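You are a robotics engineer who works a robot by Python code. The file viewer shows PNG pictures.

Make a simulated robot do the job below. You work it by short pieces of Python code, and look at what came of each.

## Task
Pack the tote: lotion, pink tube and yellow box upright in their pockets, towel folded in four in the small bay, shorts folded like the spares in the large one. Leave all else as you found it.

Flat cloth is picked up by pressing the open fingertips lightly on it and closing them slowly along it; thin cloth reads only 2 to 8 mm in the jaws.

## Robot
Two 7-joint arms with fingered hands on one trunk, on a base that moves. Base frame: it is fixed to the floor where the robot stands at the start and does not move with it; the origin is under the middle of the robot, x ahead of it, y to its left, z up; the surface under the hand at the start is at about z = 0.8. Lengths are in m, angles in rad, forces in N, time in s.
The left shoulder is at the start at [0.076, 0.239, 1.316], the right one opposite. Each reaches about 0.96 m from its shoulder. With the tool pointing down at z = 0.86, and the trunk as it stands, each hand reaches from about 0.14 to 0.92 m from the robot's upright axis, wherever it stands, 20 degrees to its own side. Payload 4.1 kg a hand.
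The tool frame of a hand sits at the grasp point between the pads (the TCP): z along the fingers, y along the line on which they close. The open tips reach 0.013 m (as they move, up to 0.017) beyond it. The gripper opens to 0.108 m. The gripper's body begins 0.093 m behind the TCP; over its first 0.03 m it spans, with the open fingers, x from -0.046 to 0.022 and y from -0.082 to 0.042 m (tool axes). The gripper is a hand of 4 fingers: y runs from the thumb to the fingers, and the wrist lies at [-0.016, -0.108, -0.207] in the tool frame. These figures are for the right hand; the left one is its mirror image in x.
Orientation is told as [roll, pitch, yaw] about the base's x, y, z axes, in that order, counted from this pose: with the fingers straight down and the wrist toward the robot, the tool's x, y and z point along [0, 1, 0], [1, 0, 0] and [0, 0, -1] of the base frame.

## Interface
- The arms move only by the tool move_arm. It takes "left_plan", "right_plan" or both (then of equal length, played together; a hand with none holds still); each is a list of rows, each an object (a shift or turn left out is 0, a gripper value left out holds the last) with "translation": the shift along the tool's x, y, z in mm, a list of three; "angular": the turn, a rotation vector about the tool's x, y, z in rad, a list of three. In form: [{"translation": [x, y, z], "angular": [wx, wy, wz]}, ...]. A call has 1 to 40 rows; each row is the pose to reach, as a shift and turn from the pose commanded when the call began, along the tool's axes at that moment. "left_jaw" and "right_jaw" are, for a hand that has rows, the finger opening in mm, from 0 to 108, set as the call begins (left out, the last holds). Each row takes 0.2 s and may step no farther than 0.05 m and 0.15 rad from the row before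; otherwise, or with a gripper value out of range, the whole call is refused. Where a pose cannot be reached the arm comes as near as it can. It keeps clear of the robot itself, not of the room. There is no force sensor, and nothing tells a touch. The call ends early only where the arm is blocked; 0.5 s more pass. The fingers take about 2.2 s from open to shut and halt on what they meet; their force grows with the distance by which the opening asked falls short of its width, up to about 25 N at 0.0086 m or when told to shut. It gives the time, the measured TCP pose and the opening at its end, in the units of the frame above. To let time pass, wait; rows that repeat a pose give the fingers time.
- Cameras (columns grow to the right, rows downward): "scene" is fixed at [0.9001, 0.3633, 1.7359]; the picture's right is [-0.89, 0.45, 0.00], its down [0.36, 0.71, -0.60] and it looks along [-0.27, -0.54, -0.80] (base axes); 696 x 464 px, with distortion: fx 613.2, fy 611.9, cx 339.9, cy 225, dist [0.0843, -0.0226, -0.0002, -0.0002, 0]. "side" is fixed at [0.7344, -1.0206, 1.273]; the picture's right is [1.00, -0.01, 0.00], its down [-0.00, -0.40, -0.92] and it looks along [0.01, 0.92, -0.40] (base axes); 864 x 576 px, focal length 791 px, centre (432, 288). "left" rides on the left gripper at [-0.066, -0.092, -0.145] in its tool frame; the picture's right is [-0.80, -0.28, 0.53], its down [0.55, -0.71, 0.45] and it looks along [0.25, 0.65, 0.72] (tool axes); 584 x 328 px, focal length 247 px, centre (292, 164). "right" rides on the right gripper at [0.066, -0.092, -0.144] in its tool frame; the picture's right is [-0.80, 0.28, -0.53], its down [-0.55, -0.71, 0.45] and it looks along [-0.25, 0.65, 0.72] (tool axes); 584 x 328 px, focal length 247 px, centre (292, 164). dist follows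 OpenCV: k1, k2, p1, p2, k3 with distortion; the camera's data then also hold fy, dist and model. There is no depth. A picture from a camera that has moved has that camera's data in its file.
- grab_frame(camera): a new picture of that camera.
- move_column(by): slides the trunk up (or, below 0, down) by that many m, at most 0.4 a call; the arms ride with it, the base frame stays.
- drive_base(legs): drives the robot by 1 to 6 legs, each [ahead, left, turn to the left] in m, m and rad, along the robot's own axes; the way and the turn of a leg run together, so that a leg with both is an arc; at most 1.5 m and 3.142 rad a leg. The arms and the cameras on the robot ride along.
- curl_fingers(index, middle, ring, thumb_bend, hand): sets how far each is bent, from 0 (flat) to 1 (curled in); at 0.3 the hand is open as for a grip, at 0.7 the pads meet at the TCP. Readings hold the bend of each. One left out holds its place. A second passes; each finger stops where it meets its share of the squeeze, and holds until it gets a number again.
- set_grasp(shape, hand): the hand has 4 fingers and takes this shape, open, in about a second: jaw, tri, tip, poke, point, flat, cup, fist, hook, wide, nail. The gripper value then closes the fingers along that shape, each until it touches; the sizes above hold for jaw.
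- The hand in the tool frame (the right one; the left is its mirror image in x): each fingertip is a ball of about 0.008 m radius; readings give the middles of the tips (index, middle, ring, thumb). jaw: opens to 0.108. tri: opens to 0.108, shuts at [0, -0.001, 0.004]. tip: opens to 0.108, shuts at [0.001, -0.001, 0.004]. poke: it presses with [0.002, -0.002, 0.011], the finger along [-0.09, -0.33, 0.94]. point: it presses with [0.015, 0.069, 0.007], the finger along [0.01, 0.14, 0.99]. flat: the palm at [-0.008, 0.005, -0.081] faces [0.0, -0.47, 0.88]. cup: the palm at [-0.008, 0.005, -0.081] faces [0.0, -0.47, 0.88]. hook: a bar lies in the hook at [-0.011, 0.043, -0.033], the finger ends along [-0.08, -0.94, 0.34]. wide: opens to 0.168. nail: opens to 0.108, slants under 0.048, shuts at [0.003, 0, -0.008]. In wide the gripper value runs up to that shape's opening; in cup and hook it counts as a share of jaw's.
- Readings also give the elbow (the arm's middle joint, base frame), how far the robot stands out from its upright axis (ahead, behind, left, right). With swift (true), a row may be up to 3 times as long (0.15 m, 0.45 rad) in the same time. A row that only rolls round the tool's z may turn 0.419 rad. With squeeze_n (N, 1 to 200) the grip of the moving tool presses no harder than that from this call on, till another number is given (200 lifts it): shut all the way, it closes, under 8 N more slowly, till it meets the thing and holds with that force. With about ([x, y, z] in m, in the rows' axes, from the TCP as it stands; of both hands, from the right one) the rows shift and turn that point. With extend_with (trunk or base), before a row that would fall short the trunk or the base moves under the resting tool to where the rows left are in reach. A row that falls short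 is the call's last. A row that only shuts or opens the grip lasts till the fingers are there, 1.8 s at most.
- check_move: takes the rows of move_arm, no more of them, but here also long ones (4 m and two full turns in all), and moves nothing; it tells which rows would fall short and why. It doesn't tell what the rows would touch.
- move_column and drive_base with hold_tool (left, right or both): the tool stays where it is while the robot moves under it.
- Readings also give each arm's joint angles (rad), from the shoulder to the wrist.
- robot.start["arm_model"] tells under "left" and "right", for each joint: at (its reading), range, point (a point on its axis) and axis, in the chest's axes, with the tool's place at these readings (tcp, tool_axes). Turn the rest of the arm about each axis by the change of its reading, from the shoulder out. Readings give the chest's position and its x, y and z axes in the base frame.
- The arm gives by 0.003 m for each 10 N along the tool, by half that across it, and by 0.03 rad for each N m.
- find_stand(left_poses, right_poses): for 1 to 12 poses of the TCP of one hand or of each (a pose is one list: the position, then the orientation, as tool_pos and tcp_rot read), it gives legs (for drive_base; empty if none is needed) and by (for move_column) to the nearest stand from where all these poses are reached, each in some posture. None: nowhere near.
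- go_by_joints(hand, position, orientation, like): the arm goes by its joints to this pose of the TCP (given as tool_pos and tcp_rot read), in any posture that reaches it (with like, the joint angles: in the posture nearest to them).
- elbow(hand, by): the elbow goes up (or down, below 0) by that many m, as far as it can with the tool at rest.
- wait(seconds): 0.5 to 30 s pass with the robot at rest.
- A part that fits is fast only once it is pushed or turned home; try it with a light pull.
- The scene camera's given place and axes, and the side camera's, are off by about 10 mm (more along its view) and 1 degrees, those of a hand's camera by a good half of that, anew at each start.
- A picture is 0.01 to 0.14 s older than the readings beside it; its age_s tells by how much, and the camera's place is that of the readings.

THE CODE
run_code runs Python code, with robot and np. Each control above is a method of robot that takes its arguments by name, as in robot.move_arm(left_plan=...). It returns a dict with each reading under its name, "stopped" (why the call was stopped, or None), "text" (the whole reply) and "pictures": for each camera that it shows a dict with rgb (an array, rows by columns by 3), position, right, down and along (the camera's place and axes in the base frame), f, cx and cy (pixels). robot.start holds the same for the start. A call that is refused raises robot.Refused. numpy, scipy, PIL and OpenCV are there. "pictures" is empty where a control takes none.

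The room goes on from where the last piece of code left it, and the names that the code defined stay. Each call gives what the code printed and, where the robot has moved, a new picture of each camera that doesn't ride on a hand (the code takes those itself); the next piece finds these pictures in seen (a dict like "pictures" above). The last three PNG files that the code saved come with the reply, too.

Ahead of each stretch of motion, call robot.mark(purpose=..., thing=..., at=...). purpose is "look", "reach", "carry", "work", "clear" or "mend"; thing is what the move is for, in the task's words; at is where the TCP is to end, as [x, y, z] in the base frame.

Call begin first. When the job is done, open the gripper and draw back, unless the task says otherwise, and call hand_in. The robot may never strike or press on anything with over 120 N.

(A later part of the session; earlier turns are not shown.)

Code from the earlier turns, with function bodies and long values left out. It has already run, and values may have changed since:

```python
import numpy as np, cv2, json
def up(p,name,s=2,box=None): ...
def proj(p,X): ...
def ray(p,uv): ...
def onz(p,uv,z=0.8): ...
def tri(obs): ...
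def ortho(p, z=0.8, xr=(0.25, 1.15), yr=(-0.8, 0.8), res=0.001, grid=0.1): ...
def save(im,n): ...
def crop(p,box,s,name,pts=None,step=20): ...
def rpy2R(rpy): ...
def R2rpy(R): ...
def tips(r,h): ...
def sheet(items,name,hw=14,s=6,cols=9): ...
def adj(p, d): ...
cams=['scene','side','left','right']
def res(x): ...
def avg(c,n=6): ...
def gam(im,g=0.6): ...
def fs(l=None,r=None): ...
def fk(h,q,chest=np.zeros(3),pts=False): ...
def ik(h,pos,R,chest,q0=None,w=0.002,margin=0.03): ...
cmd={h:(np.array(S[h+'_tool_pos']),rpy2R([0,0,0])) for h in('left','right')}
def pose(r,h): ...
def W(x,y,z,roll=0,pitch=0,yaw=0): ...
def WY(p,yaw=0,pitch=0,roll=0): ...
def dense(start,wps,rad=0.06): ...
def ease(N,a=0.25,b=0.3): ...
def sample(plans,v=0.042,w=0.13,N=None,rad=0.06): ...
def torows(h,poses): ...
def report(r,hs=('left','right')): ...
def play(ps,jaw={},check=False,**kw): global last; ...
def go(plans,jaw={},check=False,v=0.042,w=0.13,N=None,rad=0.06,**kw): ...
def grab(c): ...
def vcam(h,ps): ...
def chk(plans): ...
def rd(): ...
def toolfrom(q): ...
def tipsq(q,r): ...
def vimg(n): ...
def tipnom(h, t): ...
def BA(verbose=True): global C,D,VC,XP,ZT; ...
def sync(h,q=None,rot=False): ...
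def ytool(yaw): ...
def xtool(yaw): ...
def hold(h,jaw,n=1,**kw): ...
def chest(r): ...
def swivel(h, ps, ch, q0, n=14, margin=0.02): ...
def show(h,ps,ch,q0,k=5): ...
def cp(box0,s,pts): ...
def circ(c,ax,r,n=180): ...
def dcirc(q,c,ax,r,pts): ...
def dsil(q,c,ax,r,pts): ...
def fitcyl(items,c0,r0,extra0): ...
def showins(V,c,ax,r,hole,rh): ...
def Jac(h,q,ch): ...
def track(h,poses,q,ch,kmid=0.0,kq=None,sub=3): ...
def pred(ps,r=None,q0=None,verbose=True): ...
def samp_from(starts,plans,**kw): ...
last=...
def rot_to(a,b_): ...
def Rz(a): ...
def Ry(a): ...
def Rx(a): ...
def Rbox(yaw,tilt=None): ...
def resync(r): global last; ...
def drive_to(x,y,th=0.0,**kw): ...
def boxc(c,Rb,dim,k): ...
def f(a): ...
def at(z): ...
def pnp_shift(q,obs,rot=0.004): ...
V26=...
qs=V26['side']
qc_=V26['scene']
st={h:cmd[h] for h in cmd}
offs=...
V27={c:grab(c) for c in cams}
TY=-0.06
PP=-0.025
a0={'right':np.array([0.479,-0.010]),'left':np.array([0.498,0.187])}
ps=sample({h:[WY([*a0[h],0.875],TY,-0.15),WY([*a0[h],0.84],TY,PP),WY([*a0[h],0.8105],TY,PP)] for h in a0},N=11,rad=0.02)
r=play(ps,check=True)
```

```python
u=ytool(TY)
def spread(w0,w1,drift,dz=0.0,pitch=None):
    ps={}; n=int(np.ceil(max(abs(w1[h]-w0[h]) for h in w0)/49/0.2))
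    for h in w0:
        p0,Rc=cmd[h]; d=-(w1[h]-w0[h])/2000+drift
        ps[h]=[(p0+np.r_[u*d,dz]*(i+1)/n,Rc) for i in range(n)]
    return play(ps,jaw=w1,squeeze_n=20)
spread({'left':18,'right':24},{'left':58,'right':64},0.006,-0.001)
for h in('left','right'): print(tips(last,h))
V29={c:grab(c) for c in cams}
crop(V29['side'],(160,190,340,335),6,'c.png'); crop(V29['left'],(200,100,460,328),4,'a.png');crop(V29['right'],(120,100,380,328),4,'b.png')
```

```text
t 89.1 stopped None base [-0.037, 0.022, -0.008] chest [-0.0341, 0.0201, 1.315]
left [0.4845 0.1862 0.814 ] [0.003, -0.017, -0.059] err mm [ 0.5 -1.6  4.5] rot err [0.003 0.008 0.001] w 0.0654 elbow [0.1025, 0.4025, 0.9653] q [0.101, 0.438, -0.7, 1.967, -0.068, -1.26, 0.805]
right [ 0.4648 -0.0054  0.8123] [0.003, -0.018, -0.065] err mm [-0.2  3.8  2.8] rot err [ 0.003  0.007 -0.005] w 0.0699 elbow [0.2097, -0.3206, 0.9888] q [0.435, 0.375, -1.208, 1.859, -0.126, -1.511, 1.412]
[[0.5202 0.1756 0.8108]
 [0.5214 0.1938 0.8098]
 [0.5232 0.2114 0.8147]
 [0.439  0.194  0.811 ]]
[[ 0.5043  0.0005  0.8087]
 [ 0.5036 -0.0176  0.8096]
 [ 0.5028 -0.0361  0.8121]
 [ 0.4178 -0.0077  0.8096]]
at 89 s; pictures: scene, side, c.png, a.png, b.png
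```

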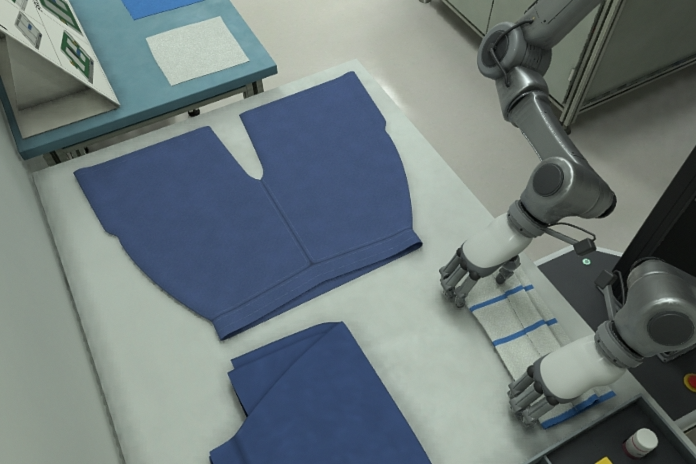

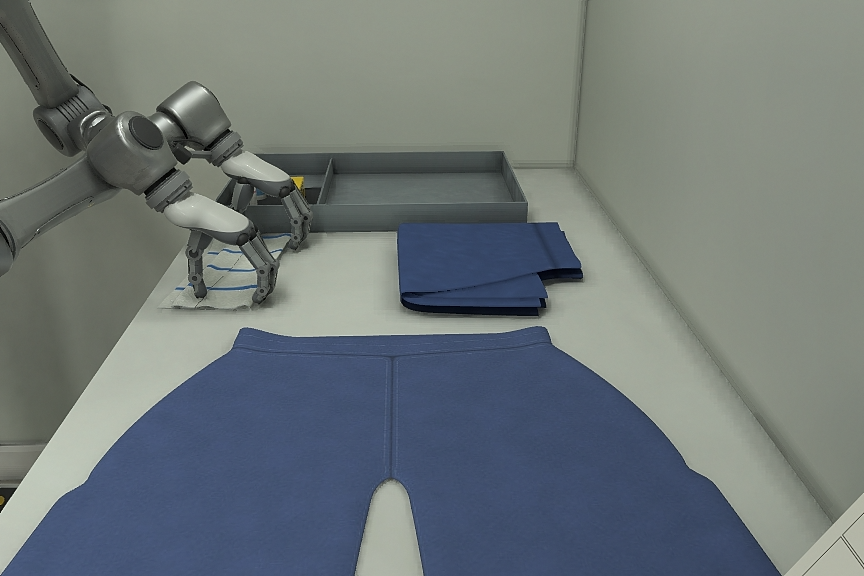

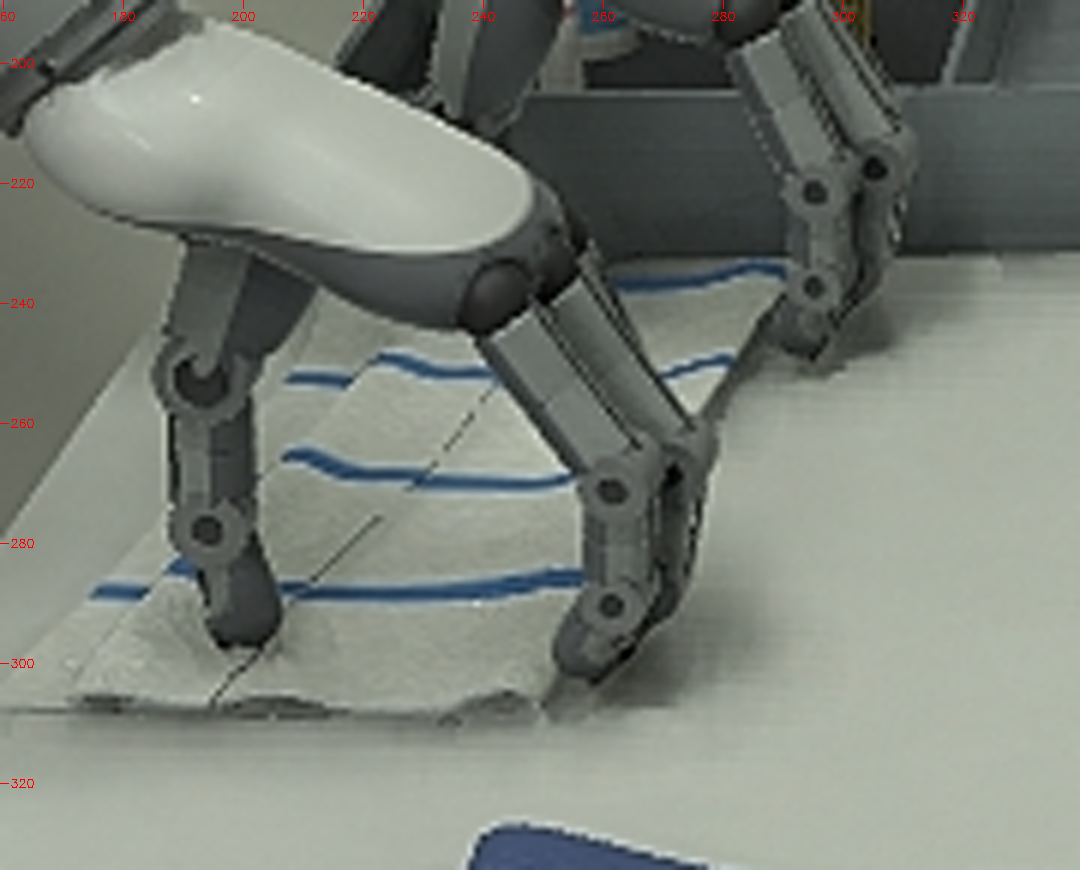

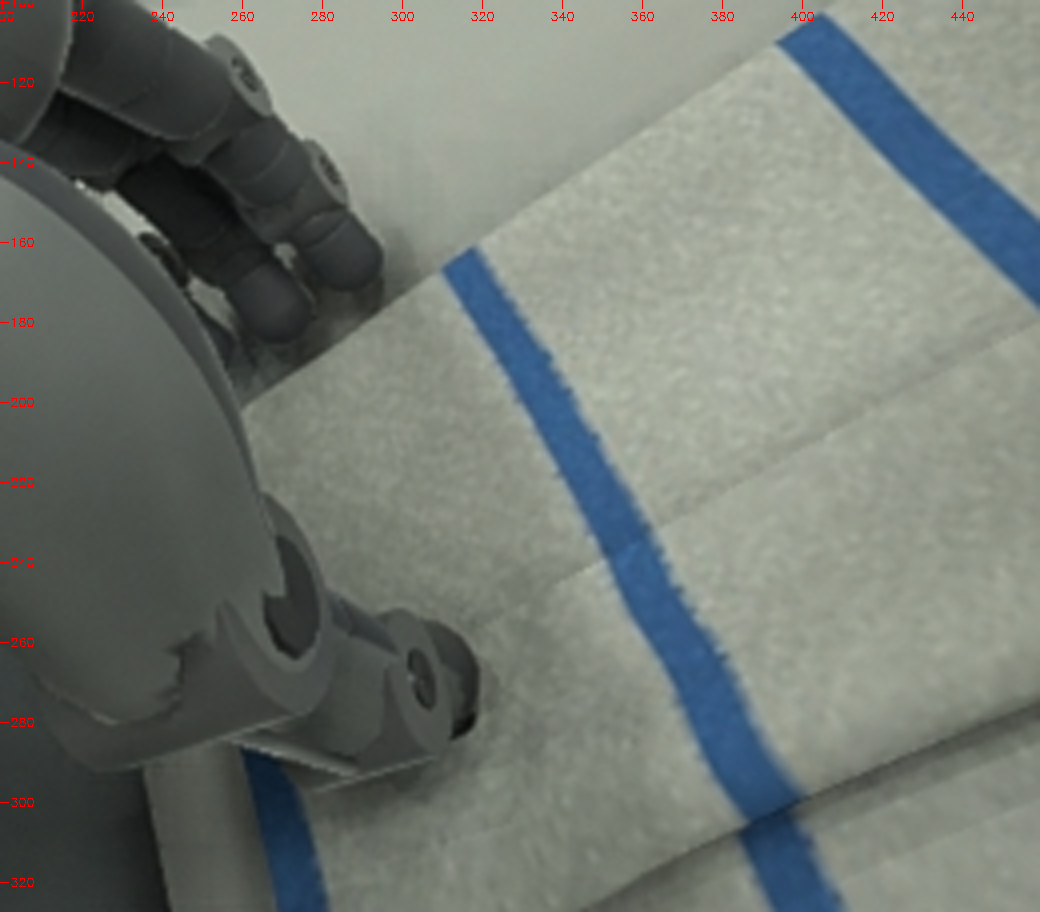

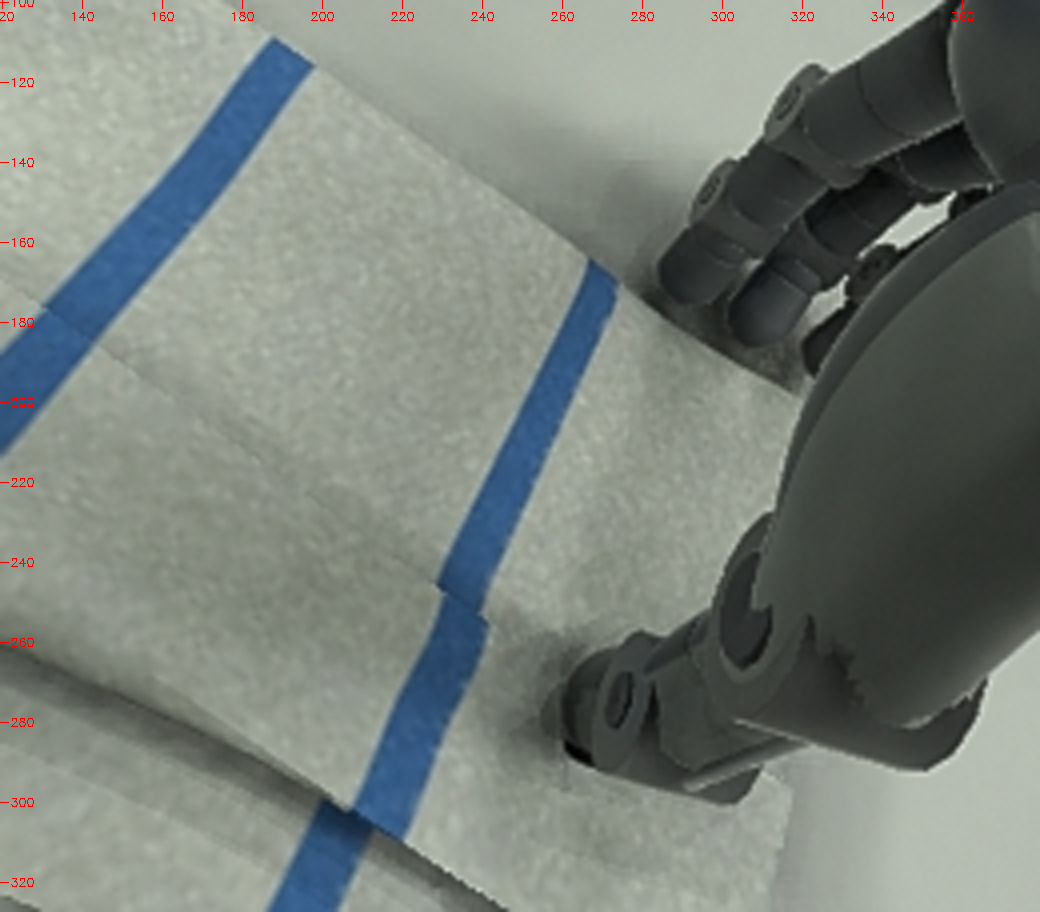

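```python
for h in('left','right'):
    save(ortho(V29[h],0.804,xr=(0.33,0.58),yr=(-0.08,0.26),res=0.0004,grid=0.025),{'left':'a.png','right':'b.png'}[h])
save(ortho(V29['scene'],0.803,xr=(0.3,0.6),yr=(-0.1,0.3),res=0.0004,grid=0.05),'c.png')
print(cmd['left'][0],cmd['right'][0])
```

```text
[0.484  0.1878 0.8095] [ 0.465  -0.0092  0.8095]
at 89 s; pictures: a.png, b.png, c.png
```

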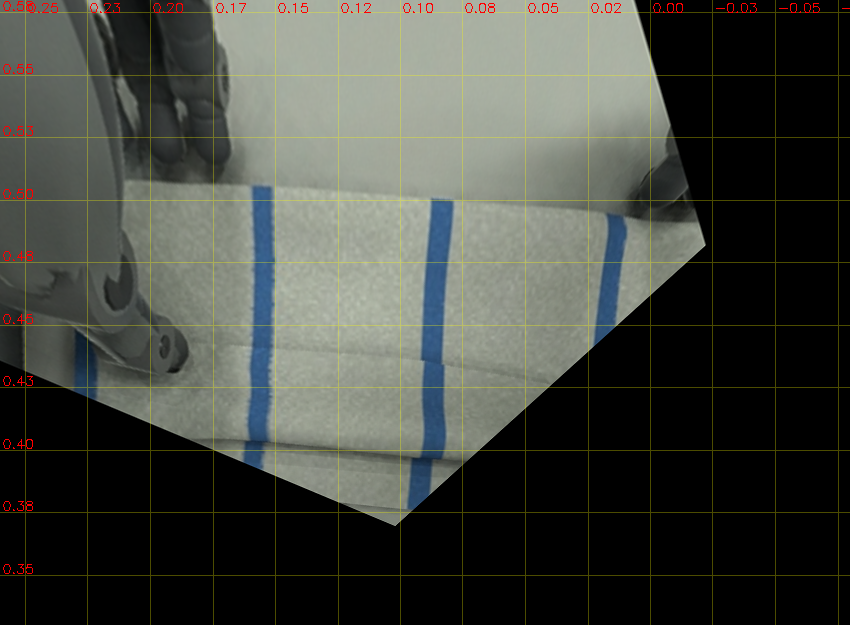

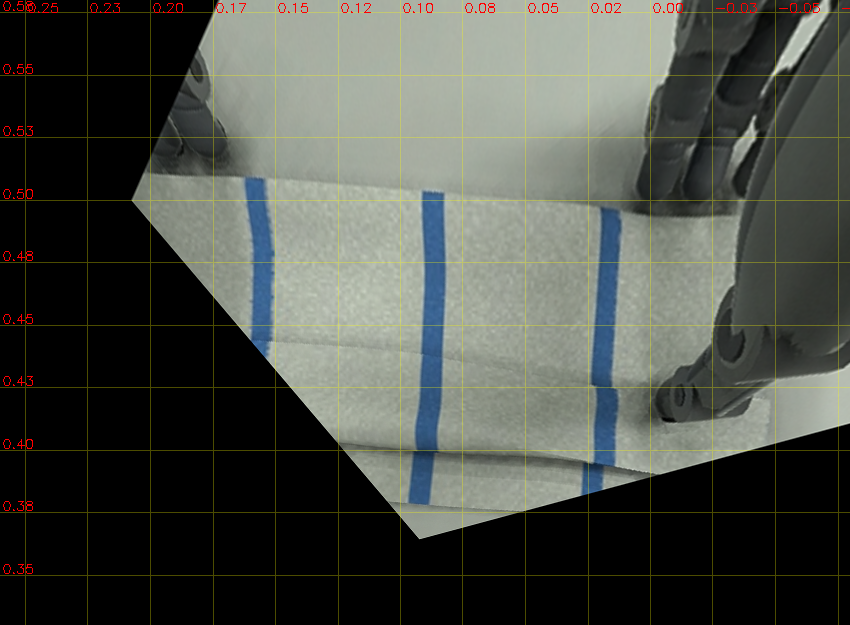

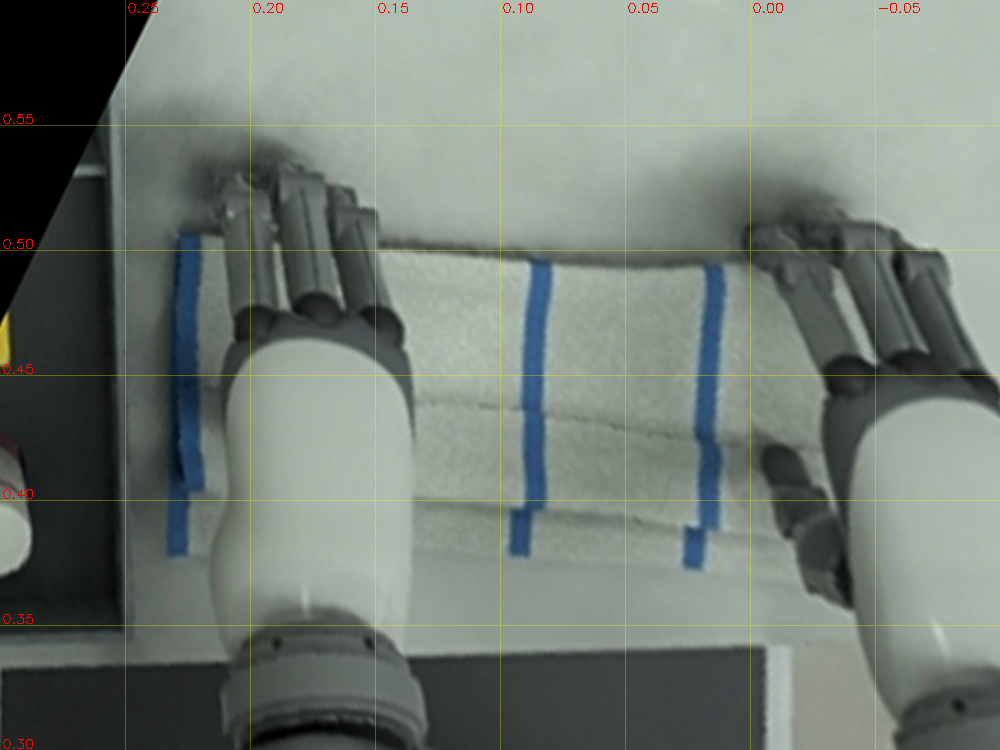

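```python
robot.mark(purpose='mend',thing='towel',at=[0.47,-0.016,0.81])
a0={'right':np.array([0.470,-0.017]),'left':np.array([0.485,0.200])}; PP=-0.015
ps={}
for h in a0:
    p0=cmd[h][0]; m=(p0[:2]+a0[h])/2
    ps[h]=[WY([*p0[:2],0.826],TY,-0.025),WY([*m,0.834],TY,-0.02),WY([*a0[h],0.832],TY,PP),WY([*a0[h],0.824],TY,PP),WY([*a0[h],0.815],TY,PP),WY([*a0[h],0.808],TY,PP)]
play(ps,jaw={'left':36,'right':36})
for h in('left','right'): print(tips(last,h))
V30={c:grab(c) for c in ('side',)}
crop(V30['side'],(150,190,330,335),5,'a.png')
hold(['left','right'],0,n=8,squeeze_n=7.5)
for h in('left','right'): print(last[h+'_fingertips'])
V31={c:grab(c) for c in cams}
crop(V31['side'],(150,190,330,335),5,'b.png'); save(np.hstack([cv2.resize(V31['left']['rgb'][100:328,200:460],None,fx=3,fy=3,interpolation=cv2.INTER_CUBIC),cv2.resize(V31['right']['rgb'][100:328,120:380],None,fx=3,fy=3,interpolation=cv2.INTER_CUBIC)]),'c.png')
```

```text
t 91.0 stopped None base [-0.037, 0.022, -0.008] chest [-0.0366, 0.0203, 1.3151]
right [ 0.4697 -0.015   0.8131] [0.004, -0.017, -0.062] err mm [-0.3  2.   5.1] rot err [ 0.004 -0.002 -0.002] w 0.0367 elbow [0.2101, -0.3304, 0.9918] q [0.436, 0.394, -1.197, 1.861, -0.112, -1.492, 1.4]
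left [0.4852 0.2    0.813 ] [0.002, -0.017, -0.064] err mm [0.2 0.  5. ] rot err [ 0.002 -0.002 -0.004] w 0.0362 elbow [0.0958, 0.4122, 0.9668] q [0.091, 0.461, -0.677, 1.974, -0.042, -1.243, 0.785]
[[0.5105 0.1892 0.8088]
 [0.512  0.2087 0.8091]
 [0.513  0.2263 0.8142]
 [0.4605 0.2038 0.8097]]
[[ 0.495  -0.008   0.8095]
 [ 0.4938 -0.0265  0.8095]
 [ 0.4939 -0.0438  0.8123]
 [ 0.4457 -0.014   0.8114]]
t 93.2 stopped None base [-0.0369, 0.022, -0.008] chest [-0.0369, 0.0203, 1.3146]
left [0.4852 0.1996 0.8132] [0.002, -0.017, -0.064] err mm [ 0.2 -0.4  5.2] rot err [ 0.002 -0.002 -0.004] w 0.0001 elbow [0.0994, 0.4117, 0.9654] q [0.091, 0.459, -0.675, 1.974, -0.042, -1.244, 0.787]
right [ 0.4695 -0.0145  0.8132] [0.0, -0.013, -0.06] err mm [-0.5  2.5  5.2] rot err [0.    0.002 0.   ] w 0.0078 elbow [0.2136, -0.3294, 0.9896] q [0.438, 0.394, -1.196, 1.862, -0.106, -1.496, 1.4]
[[-0.0099, 0.0003, 0.0043], [0.0083, 0.0023, 0.0041], [0.0278, 0.0002, -0.0006], [0.0001, -0.0139, 0.003]]
[[0.0091, 0.001, 0.0035], [-0.0106, 0.003, 0.0051], [-0.0272, 0.0016, 0.0009], [-0.0011, -0.0221, 0.0025]]
at 94 s; pictures: scene, side, a.png, b.png, c.png
```

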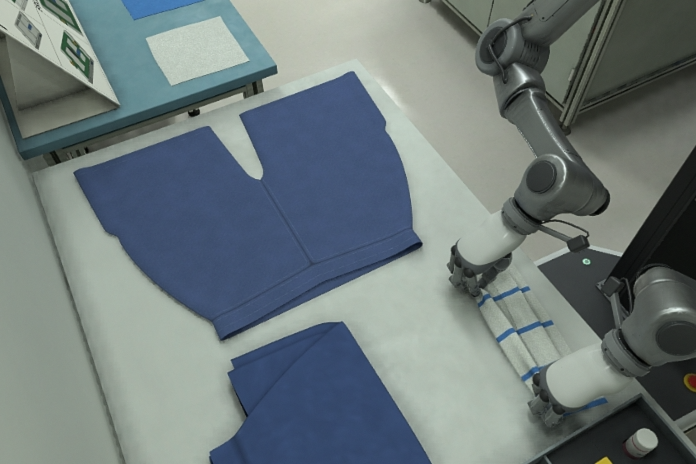

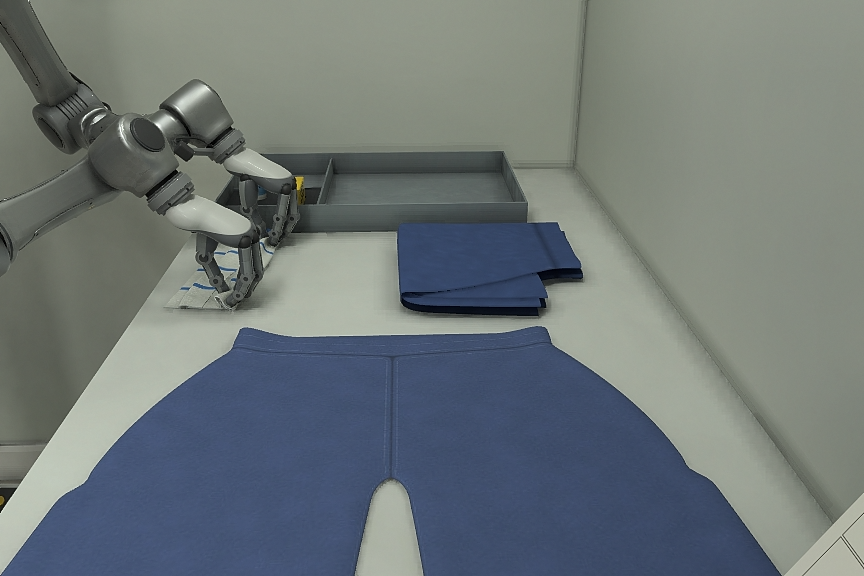

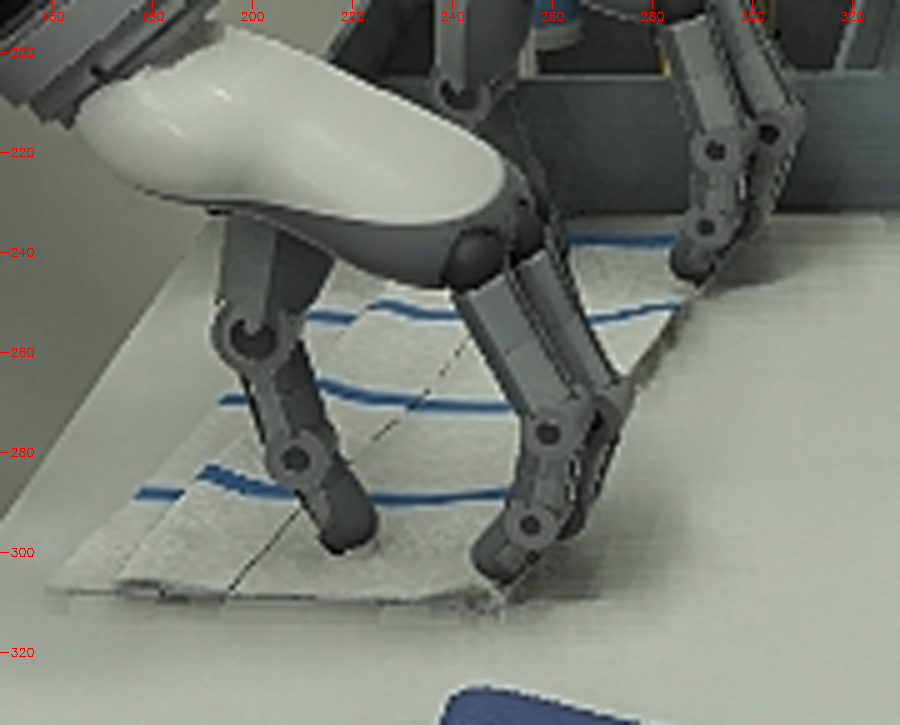

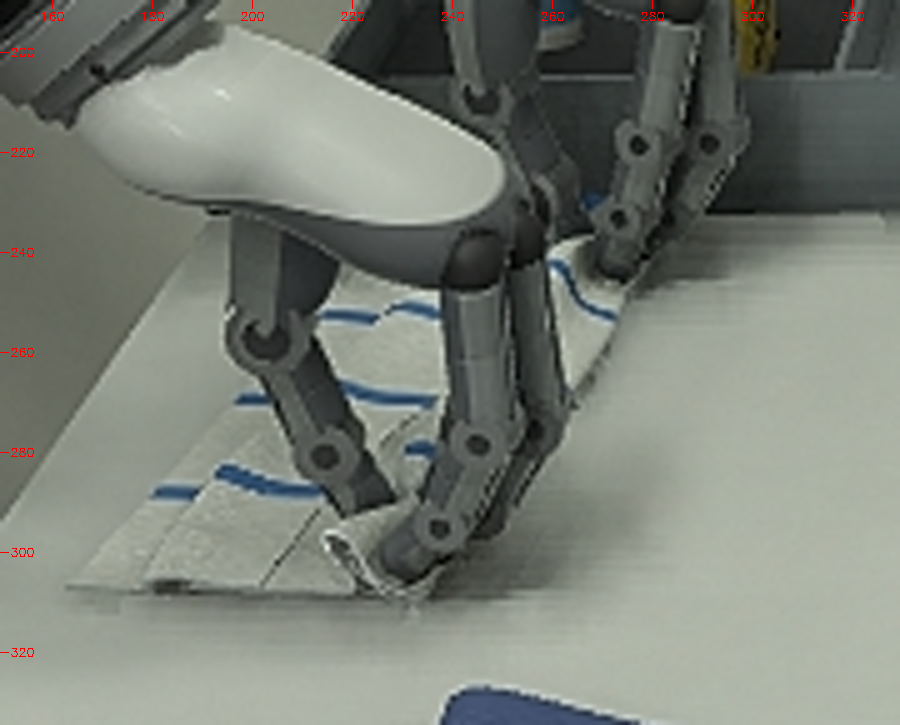

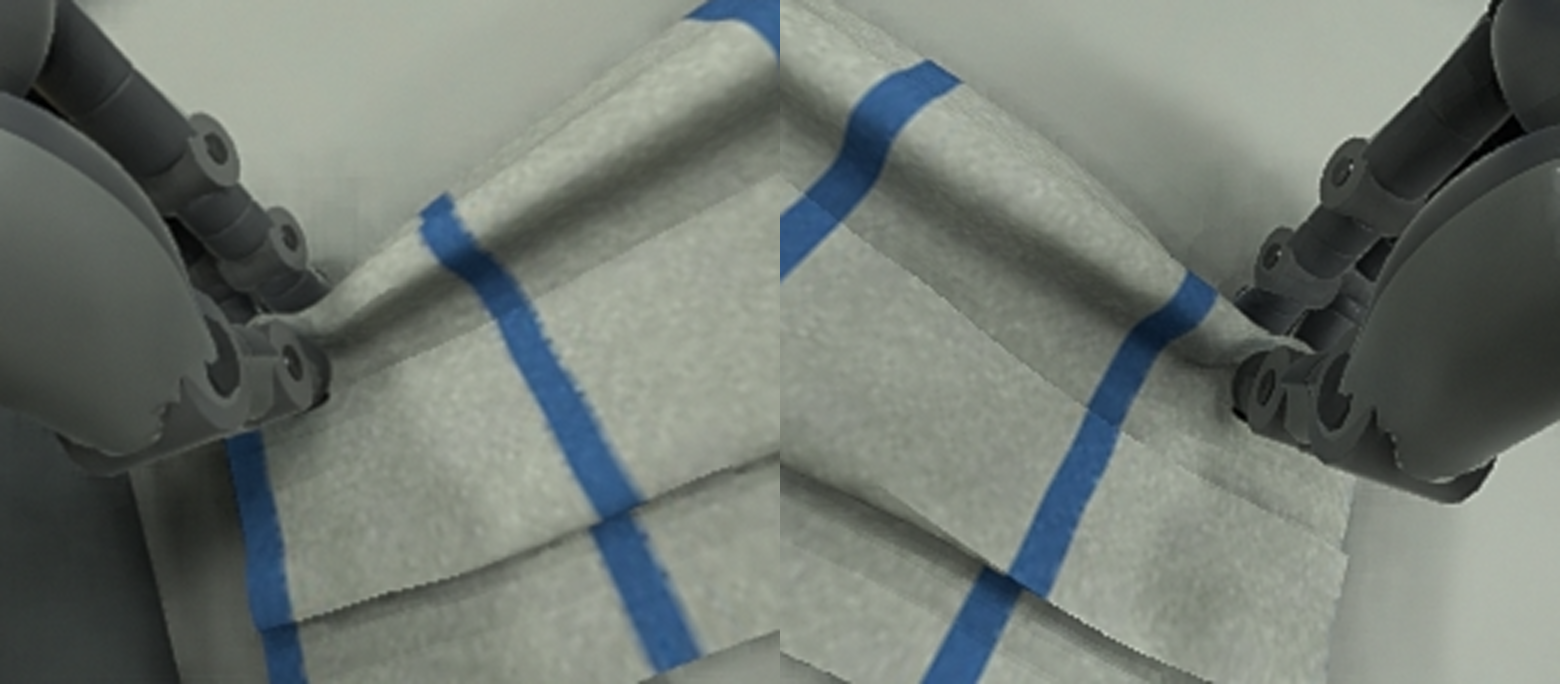

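```python
robot.mark(purpose='mend',thing='towel',at=[0.47,-0.018,0.95])
ps=sample({'right':[WY([0.470,-0.017,0.83],TY,-0.015),WY([0.47,-0.019,0.95],TY,-0.15)],'left':[WY([0.485,0.2,0.83],TY,-0.015),WY([0.483,0.201,0.95],TY,-0.15)]},N=8); pred(ps)
play(ps,jaw={'left':0,'right':0},squeeze_n=20)
V32={c:grab(c) for c in cams}
crop(V32['side'],(130,110,350,335),5,'a.png'); up(V32['left'],'b.png',2); up(V32['right'],'c.png',2)
```

```text
right 8 rows; elbow min [ 0.2132 -0.3322  0.994 ] max [ 0.2463 -0.328   1.0133] end [ 0.2463 -0.328   1.0133] margin [1.59 0.81 1.38 0.35 2.73 0.22 1.61] err 0.0
left 8 rows; elbow min [0.0987 0.4088 0.9666] max [0.1231 0.4214 0.9777] end [0.1231 0.4214 0.9777] margin [1.26 0.85 1.89 0.23 2.83 0.51 2.22] err 0.0
t 95.6 stopped None base [-0.037, 0.022, -0.008] chest [-0.0321, 0.0214, 1.3154]
right [ 0.4684 -0.0164  0.9491] [0.004, -0.148, -0.063] err mm [-1.6  2.6 -0.9] rot err [ 0.004  0.002 -0.002] w 0.0001 elbow [0.2492, -0.326, 1.0126] q [0.532, 0.405, -1.154, 2.169, -0.143, -1.798, 1.344]
left [0.4844 0.1998 0.9517] [0.003, -0.147, -0.059] err mm [ 1.4 -1.2  1.7] rot err [0.003 0.003 0.001] w 0.0001 elbow [0.1246, 0.4223, 0.9773] q [0.159, 0.497, -0.63, 2.304, -0.044, -1.513, 0.782]
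at 96 s; pictures: scene, side, a.png, b.png, c.png
```

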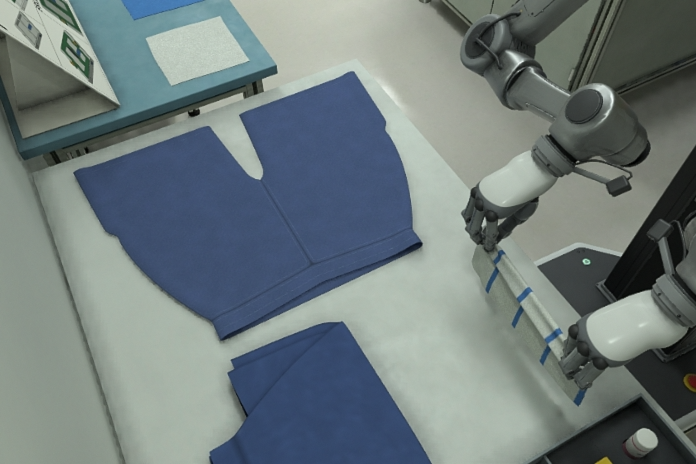

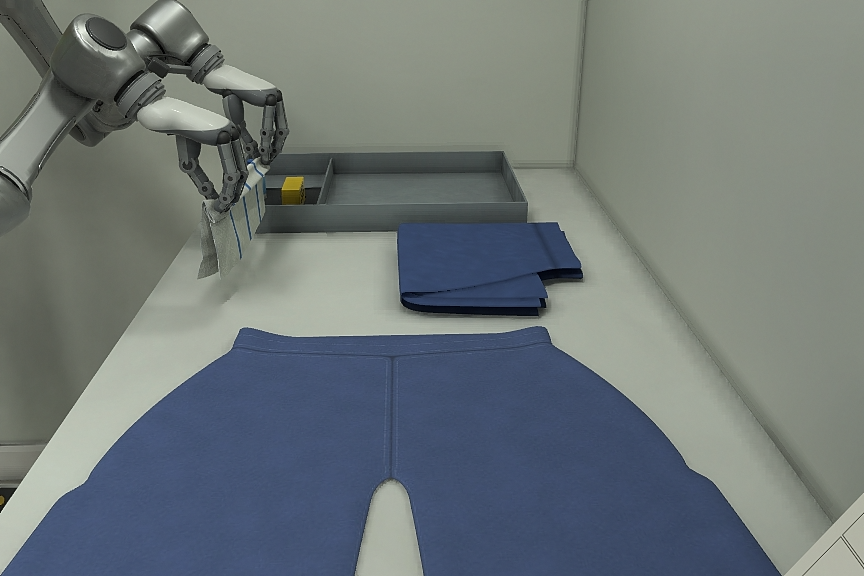

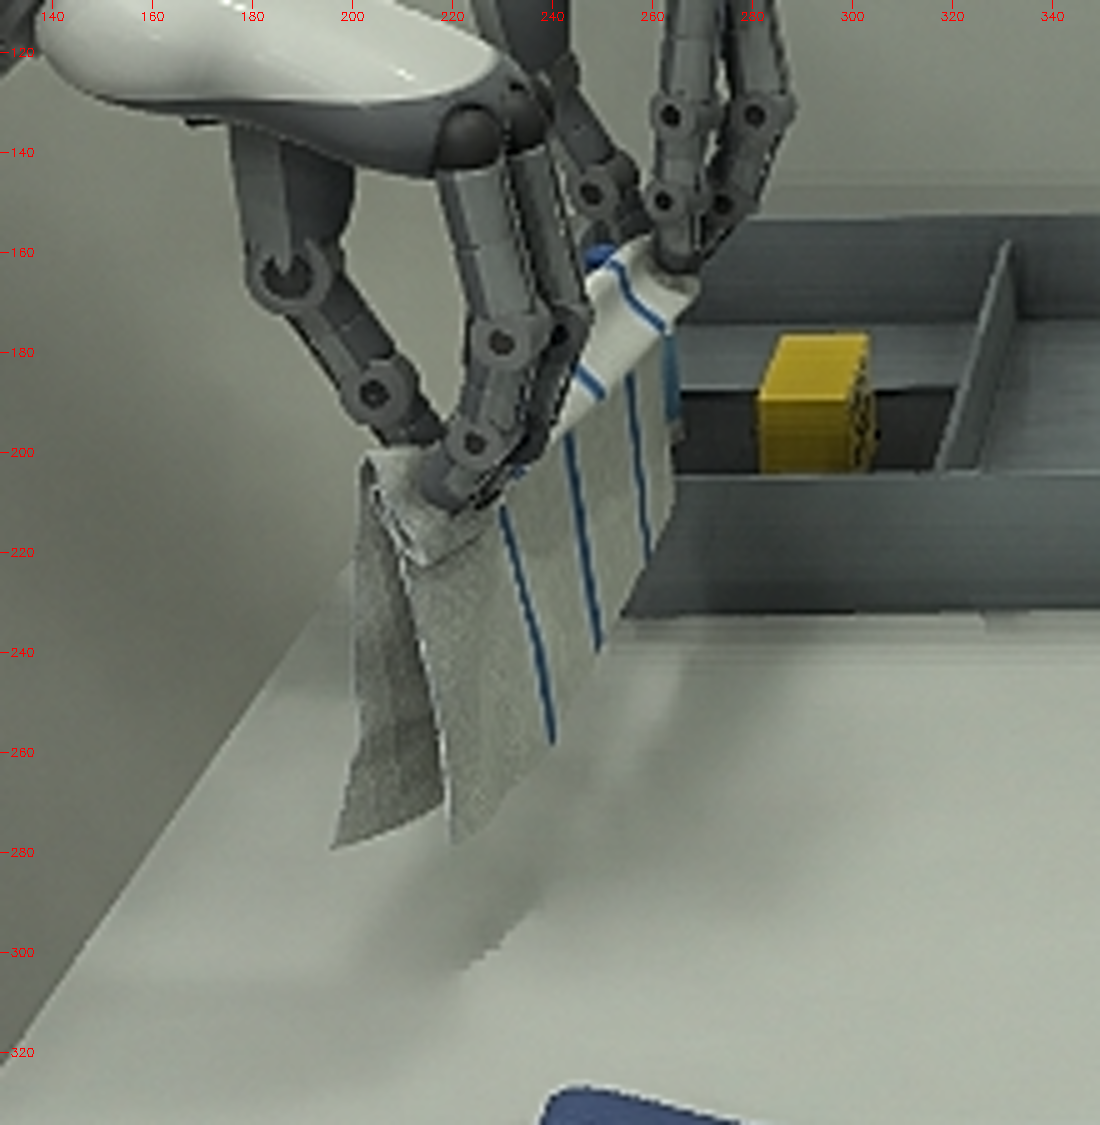

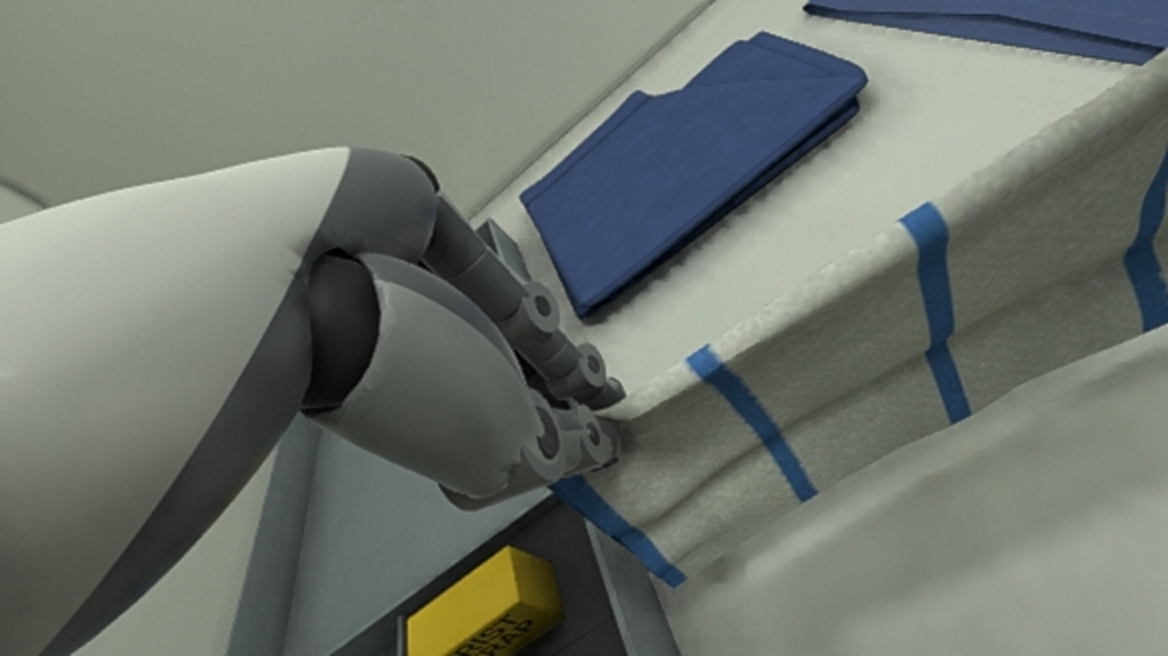

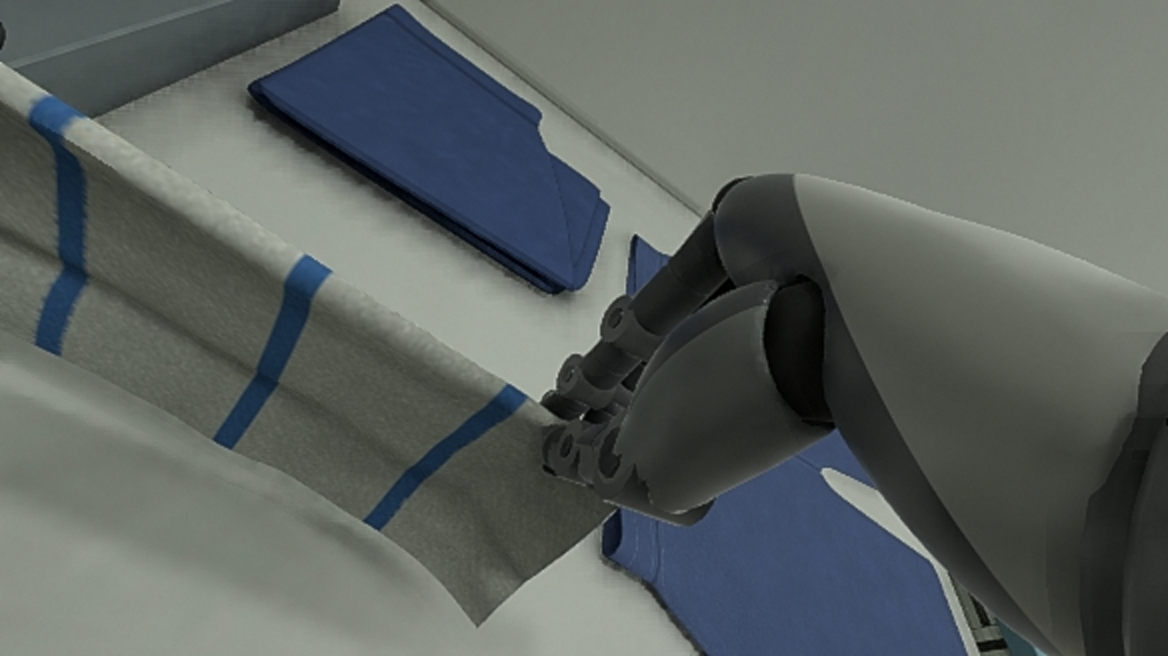

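```python
robot.mark(purpose='mend',thing='towel',at=[0.595,-0.019,0.815])
pl={'right':[WY([0.478,-0.019,0.928],-0.04,-0.1),WY([0.535,-0.020,0.872],-0.02,0.0),WY([0.585,-0.021,0.826],0,0.0),WY([0.597,-0.021,0.8145],0,-0.015)],
    'left':[WY([0.489,0.201,0.928],-0.04,-0.1),WY([0.541,0.199,0.872],-0.02,0.0),WY([0.588,0.198,0.826],0,0.0),WY([0.600,0.198,0.8135],0,-0.015)]}
ps=sample(pl,N=11,rad=0.02); pred(ps); play(ps)
V33={c:grab(c) for c in cams}
crop(V33['side'],(180,170,400,335),5,'a.png'); up(V33['left'],'b.png',2); up(V33['right'],'c.png',2)
```

```text
right 11 rows; elbow min [ 0.2486 -0.333   1.0139] max [ 0.281  -0.3065  1.0292] end [ 0.281  -0.3065  1.0291] margin [1.67 0.78 1.42 0.36 2.74 0.24 1.66] err 0.0
left 11 rows; elbow min [0.126  0.3764 0.9768] max [0.1941 0.4216 0.9831] end [0.1941 0.3764 0.9831] margin [1.32 0.78 1.93 0.24 2.79 0.51 2.21] err 0.0
t 99.4 stopped None base [-0.0369, 0.022, -0.008] chest [-0.0336, 0.0203, 1.315]
right [ 0.5963 -0.0196  0.8145] [0.004, -0.014, -0.002] err mm [-0.7  1.4  0. ] rot err [ 0.004  0.001 -0.002] w 0.0001 elbow [0.2767, -0.3059, 1.0274] q [0.62, 0.363, -1.096, 1.562, 0.084, -1.262, 1.264]
left [0.6014 0.1977 0.8155] [0.005, -0.018, 0.001] err mm [ 1.4 -0.3  2. ] rot err [ 0.005 -0.003  0.001] w 0.0001 elbow [0.1944, 0.3755, 0.9825] q [0.333, 0.386, -0.628, 1.667, 0.047, -1.201, 0.791]
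at 99 s; pictures: scene, side, a.png, b.png, c.png
```

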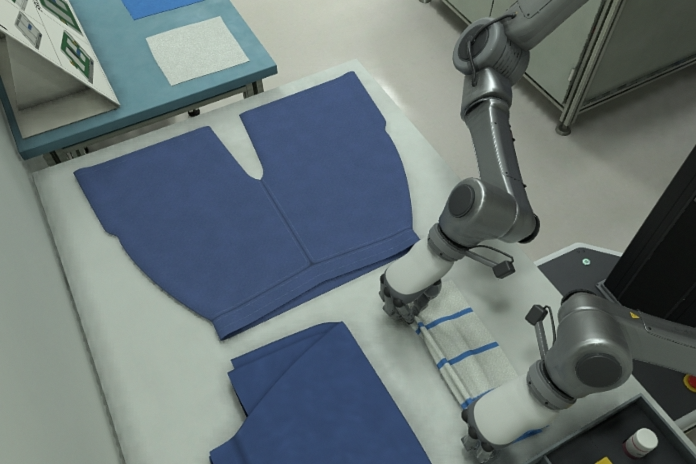

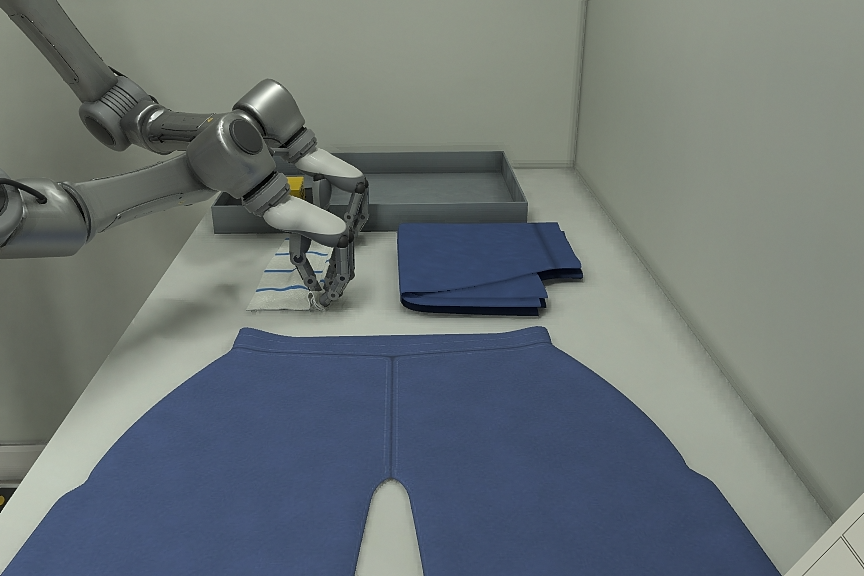

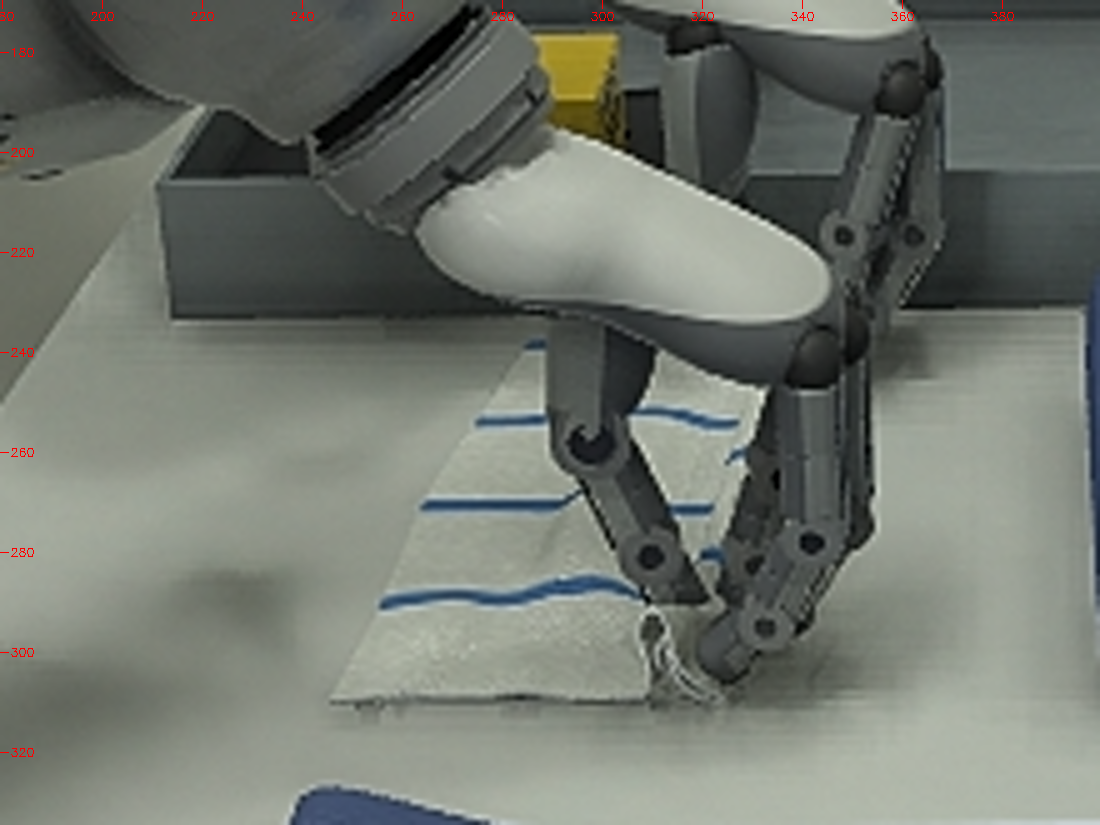

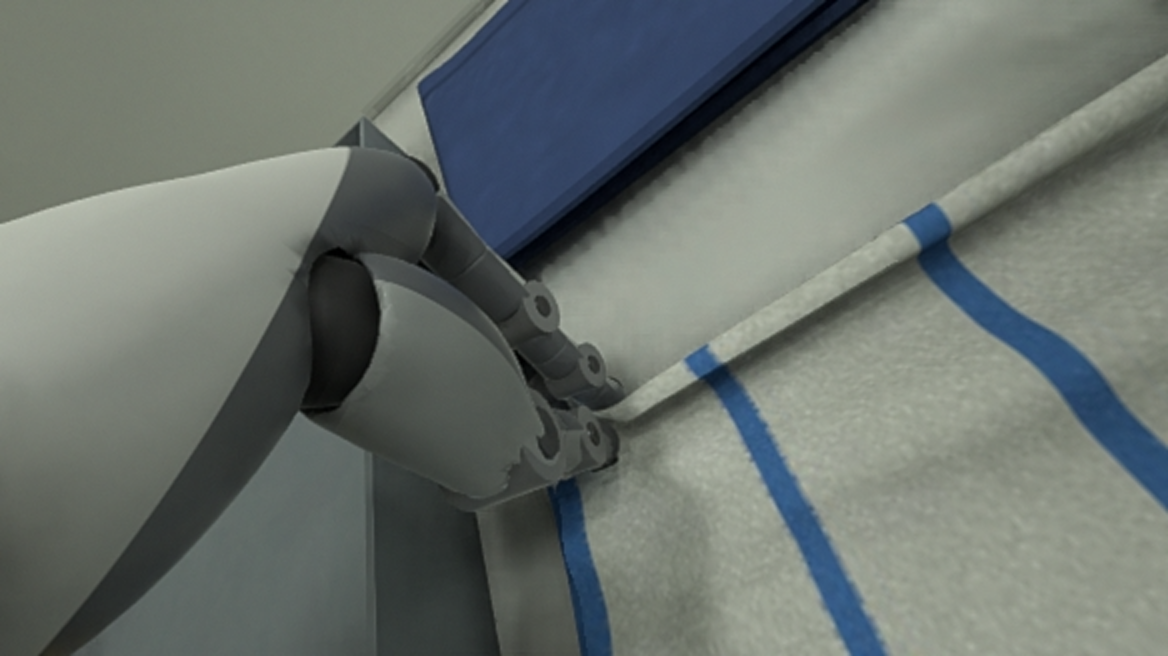

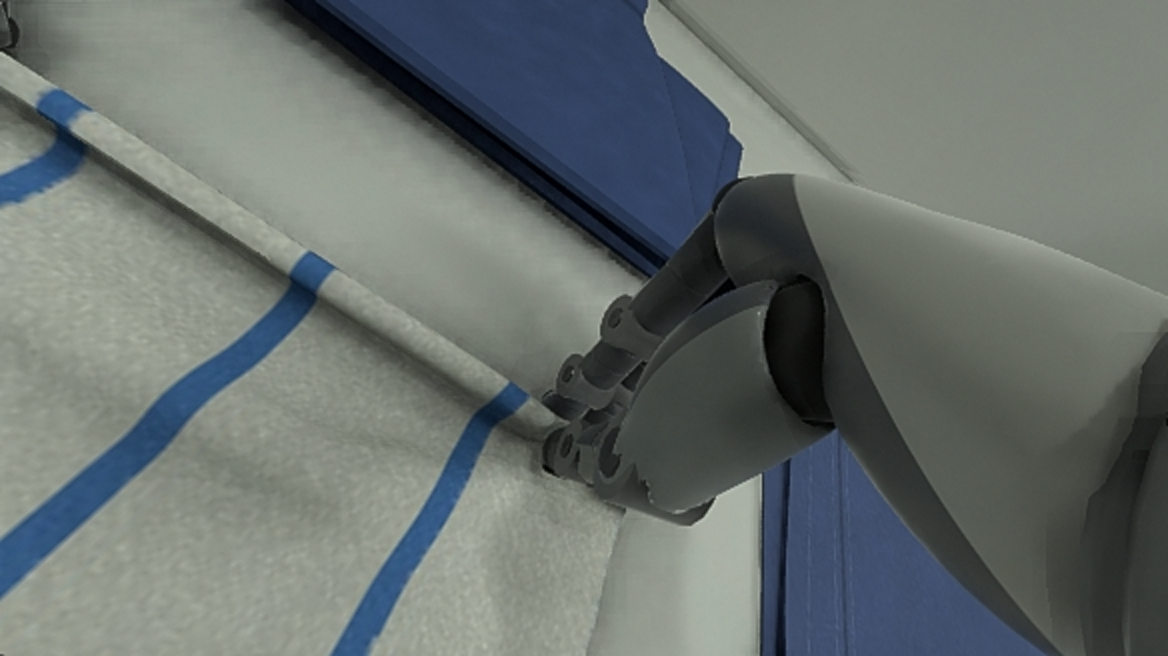

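```python
robot.mark(purpose='clear',thing='towel',at=[0.60,-0.06,0.90])
ps={}
for h,zc in(('right',0.811),('left',0.8095)):
    p0=cmd[h][0]; ps[h]=[WY([p0[0]+dx,p0[1],z],0,-0.015) for dx,z in((0.003,zc),(0.008,zc),(0.013,zc),(0.018,zc),(0.021,zc),(0.021,zc+0.004),(0.021,0.83),(0.021,0.85),(0.021,0.862))]
play(ps,jaw={'left':44,'right':44})
V34={c:grab(c) for c in cams}
crop(V34['side'],(220,190,400,335),6,'a.png'); up(V34['left'],'b.png',2); up(V34['right'],'c.png',2)
```

```text
t 102.2 stopped None base [-0.0369, 0.022, -0.008] chest [-0.0325, 0.0211, 1.3146]
right [ 0.6178 -0.0196  0.8603] [0.004, -0.014, -0.002] err mm [-0.2  1.4 -1.7] rot err [ 0.004  0.001 -0.002] w 0.045 elbow [0.3001, -0.3098, 1.0449] q [0.689, 0.38, -1.058, 1.613, 0.162, -1.333, 1.227]
left [0.6225 0.1986 0.8632] [0.005, -0.018, -0.001] err mm [1.5 0.6 1.2] rot err [ 0.005 -0.003 -0.001] w 0.0447 elbow [0.2219, 0.3796, 0.997] q [0.408, 0.408, -0.604, 1.714, 0.117, -1.297, 0.771]
at 102 s; pictures: scene, side, a.png, b.png, c.png
```

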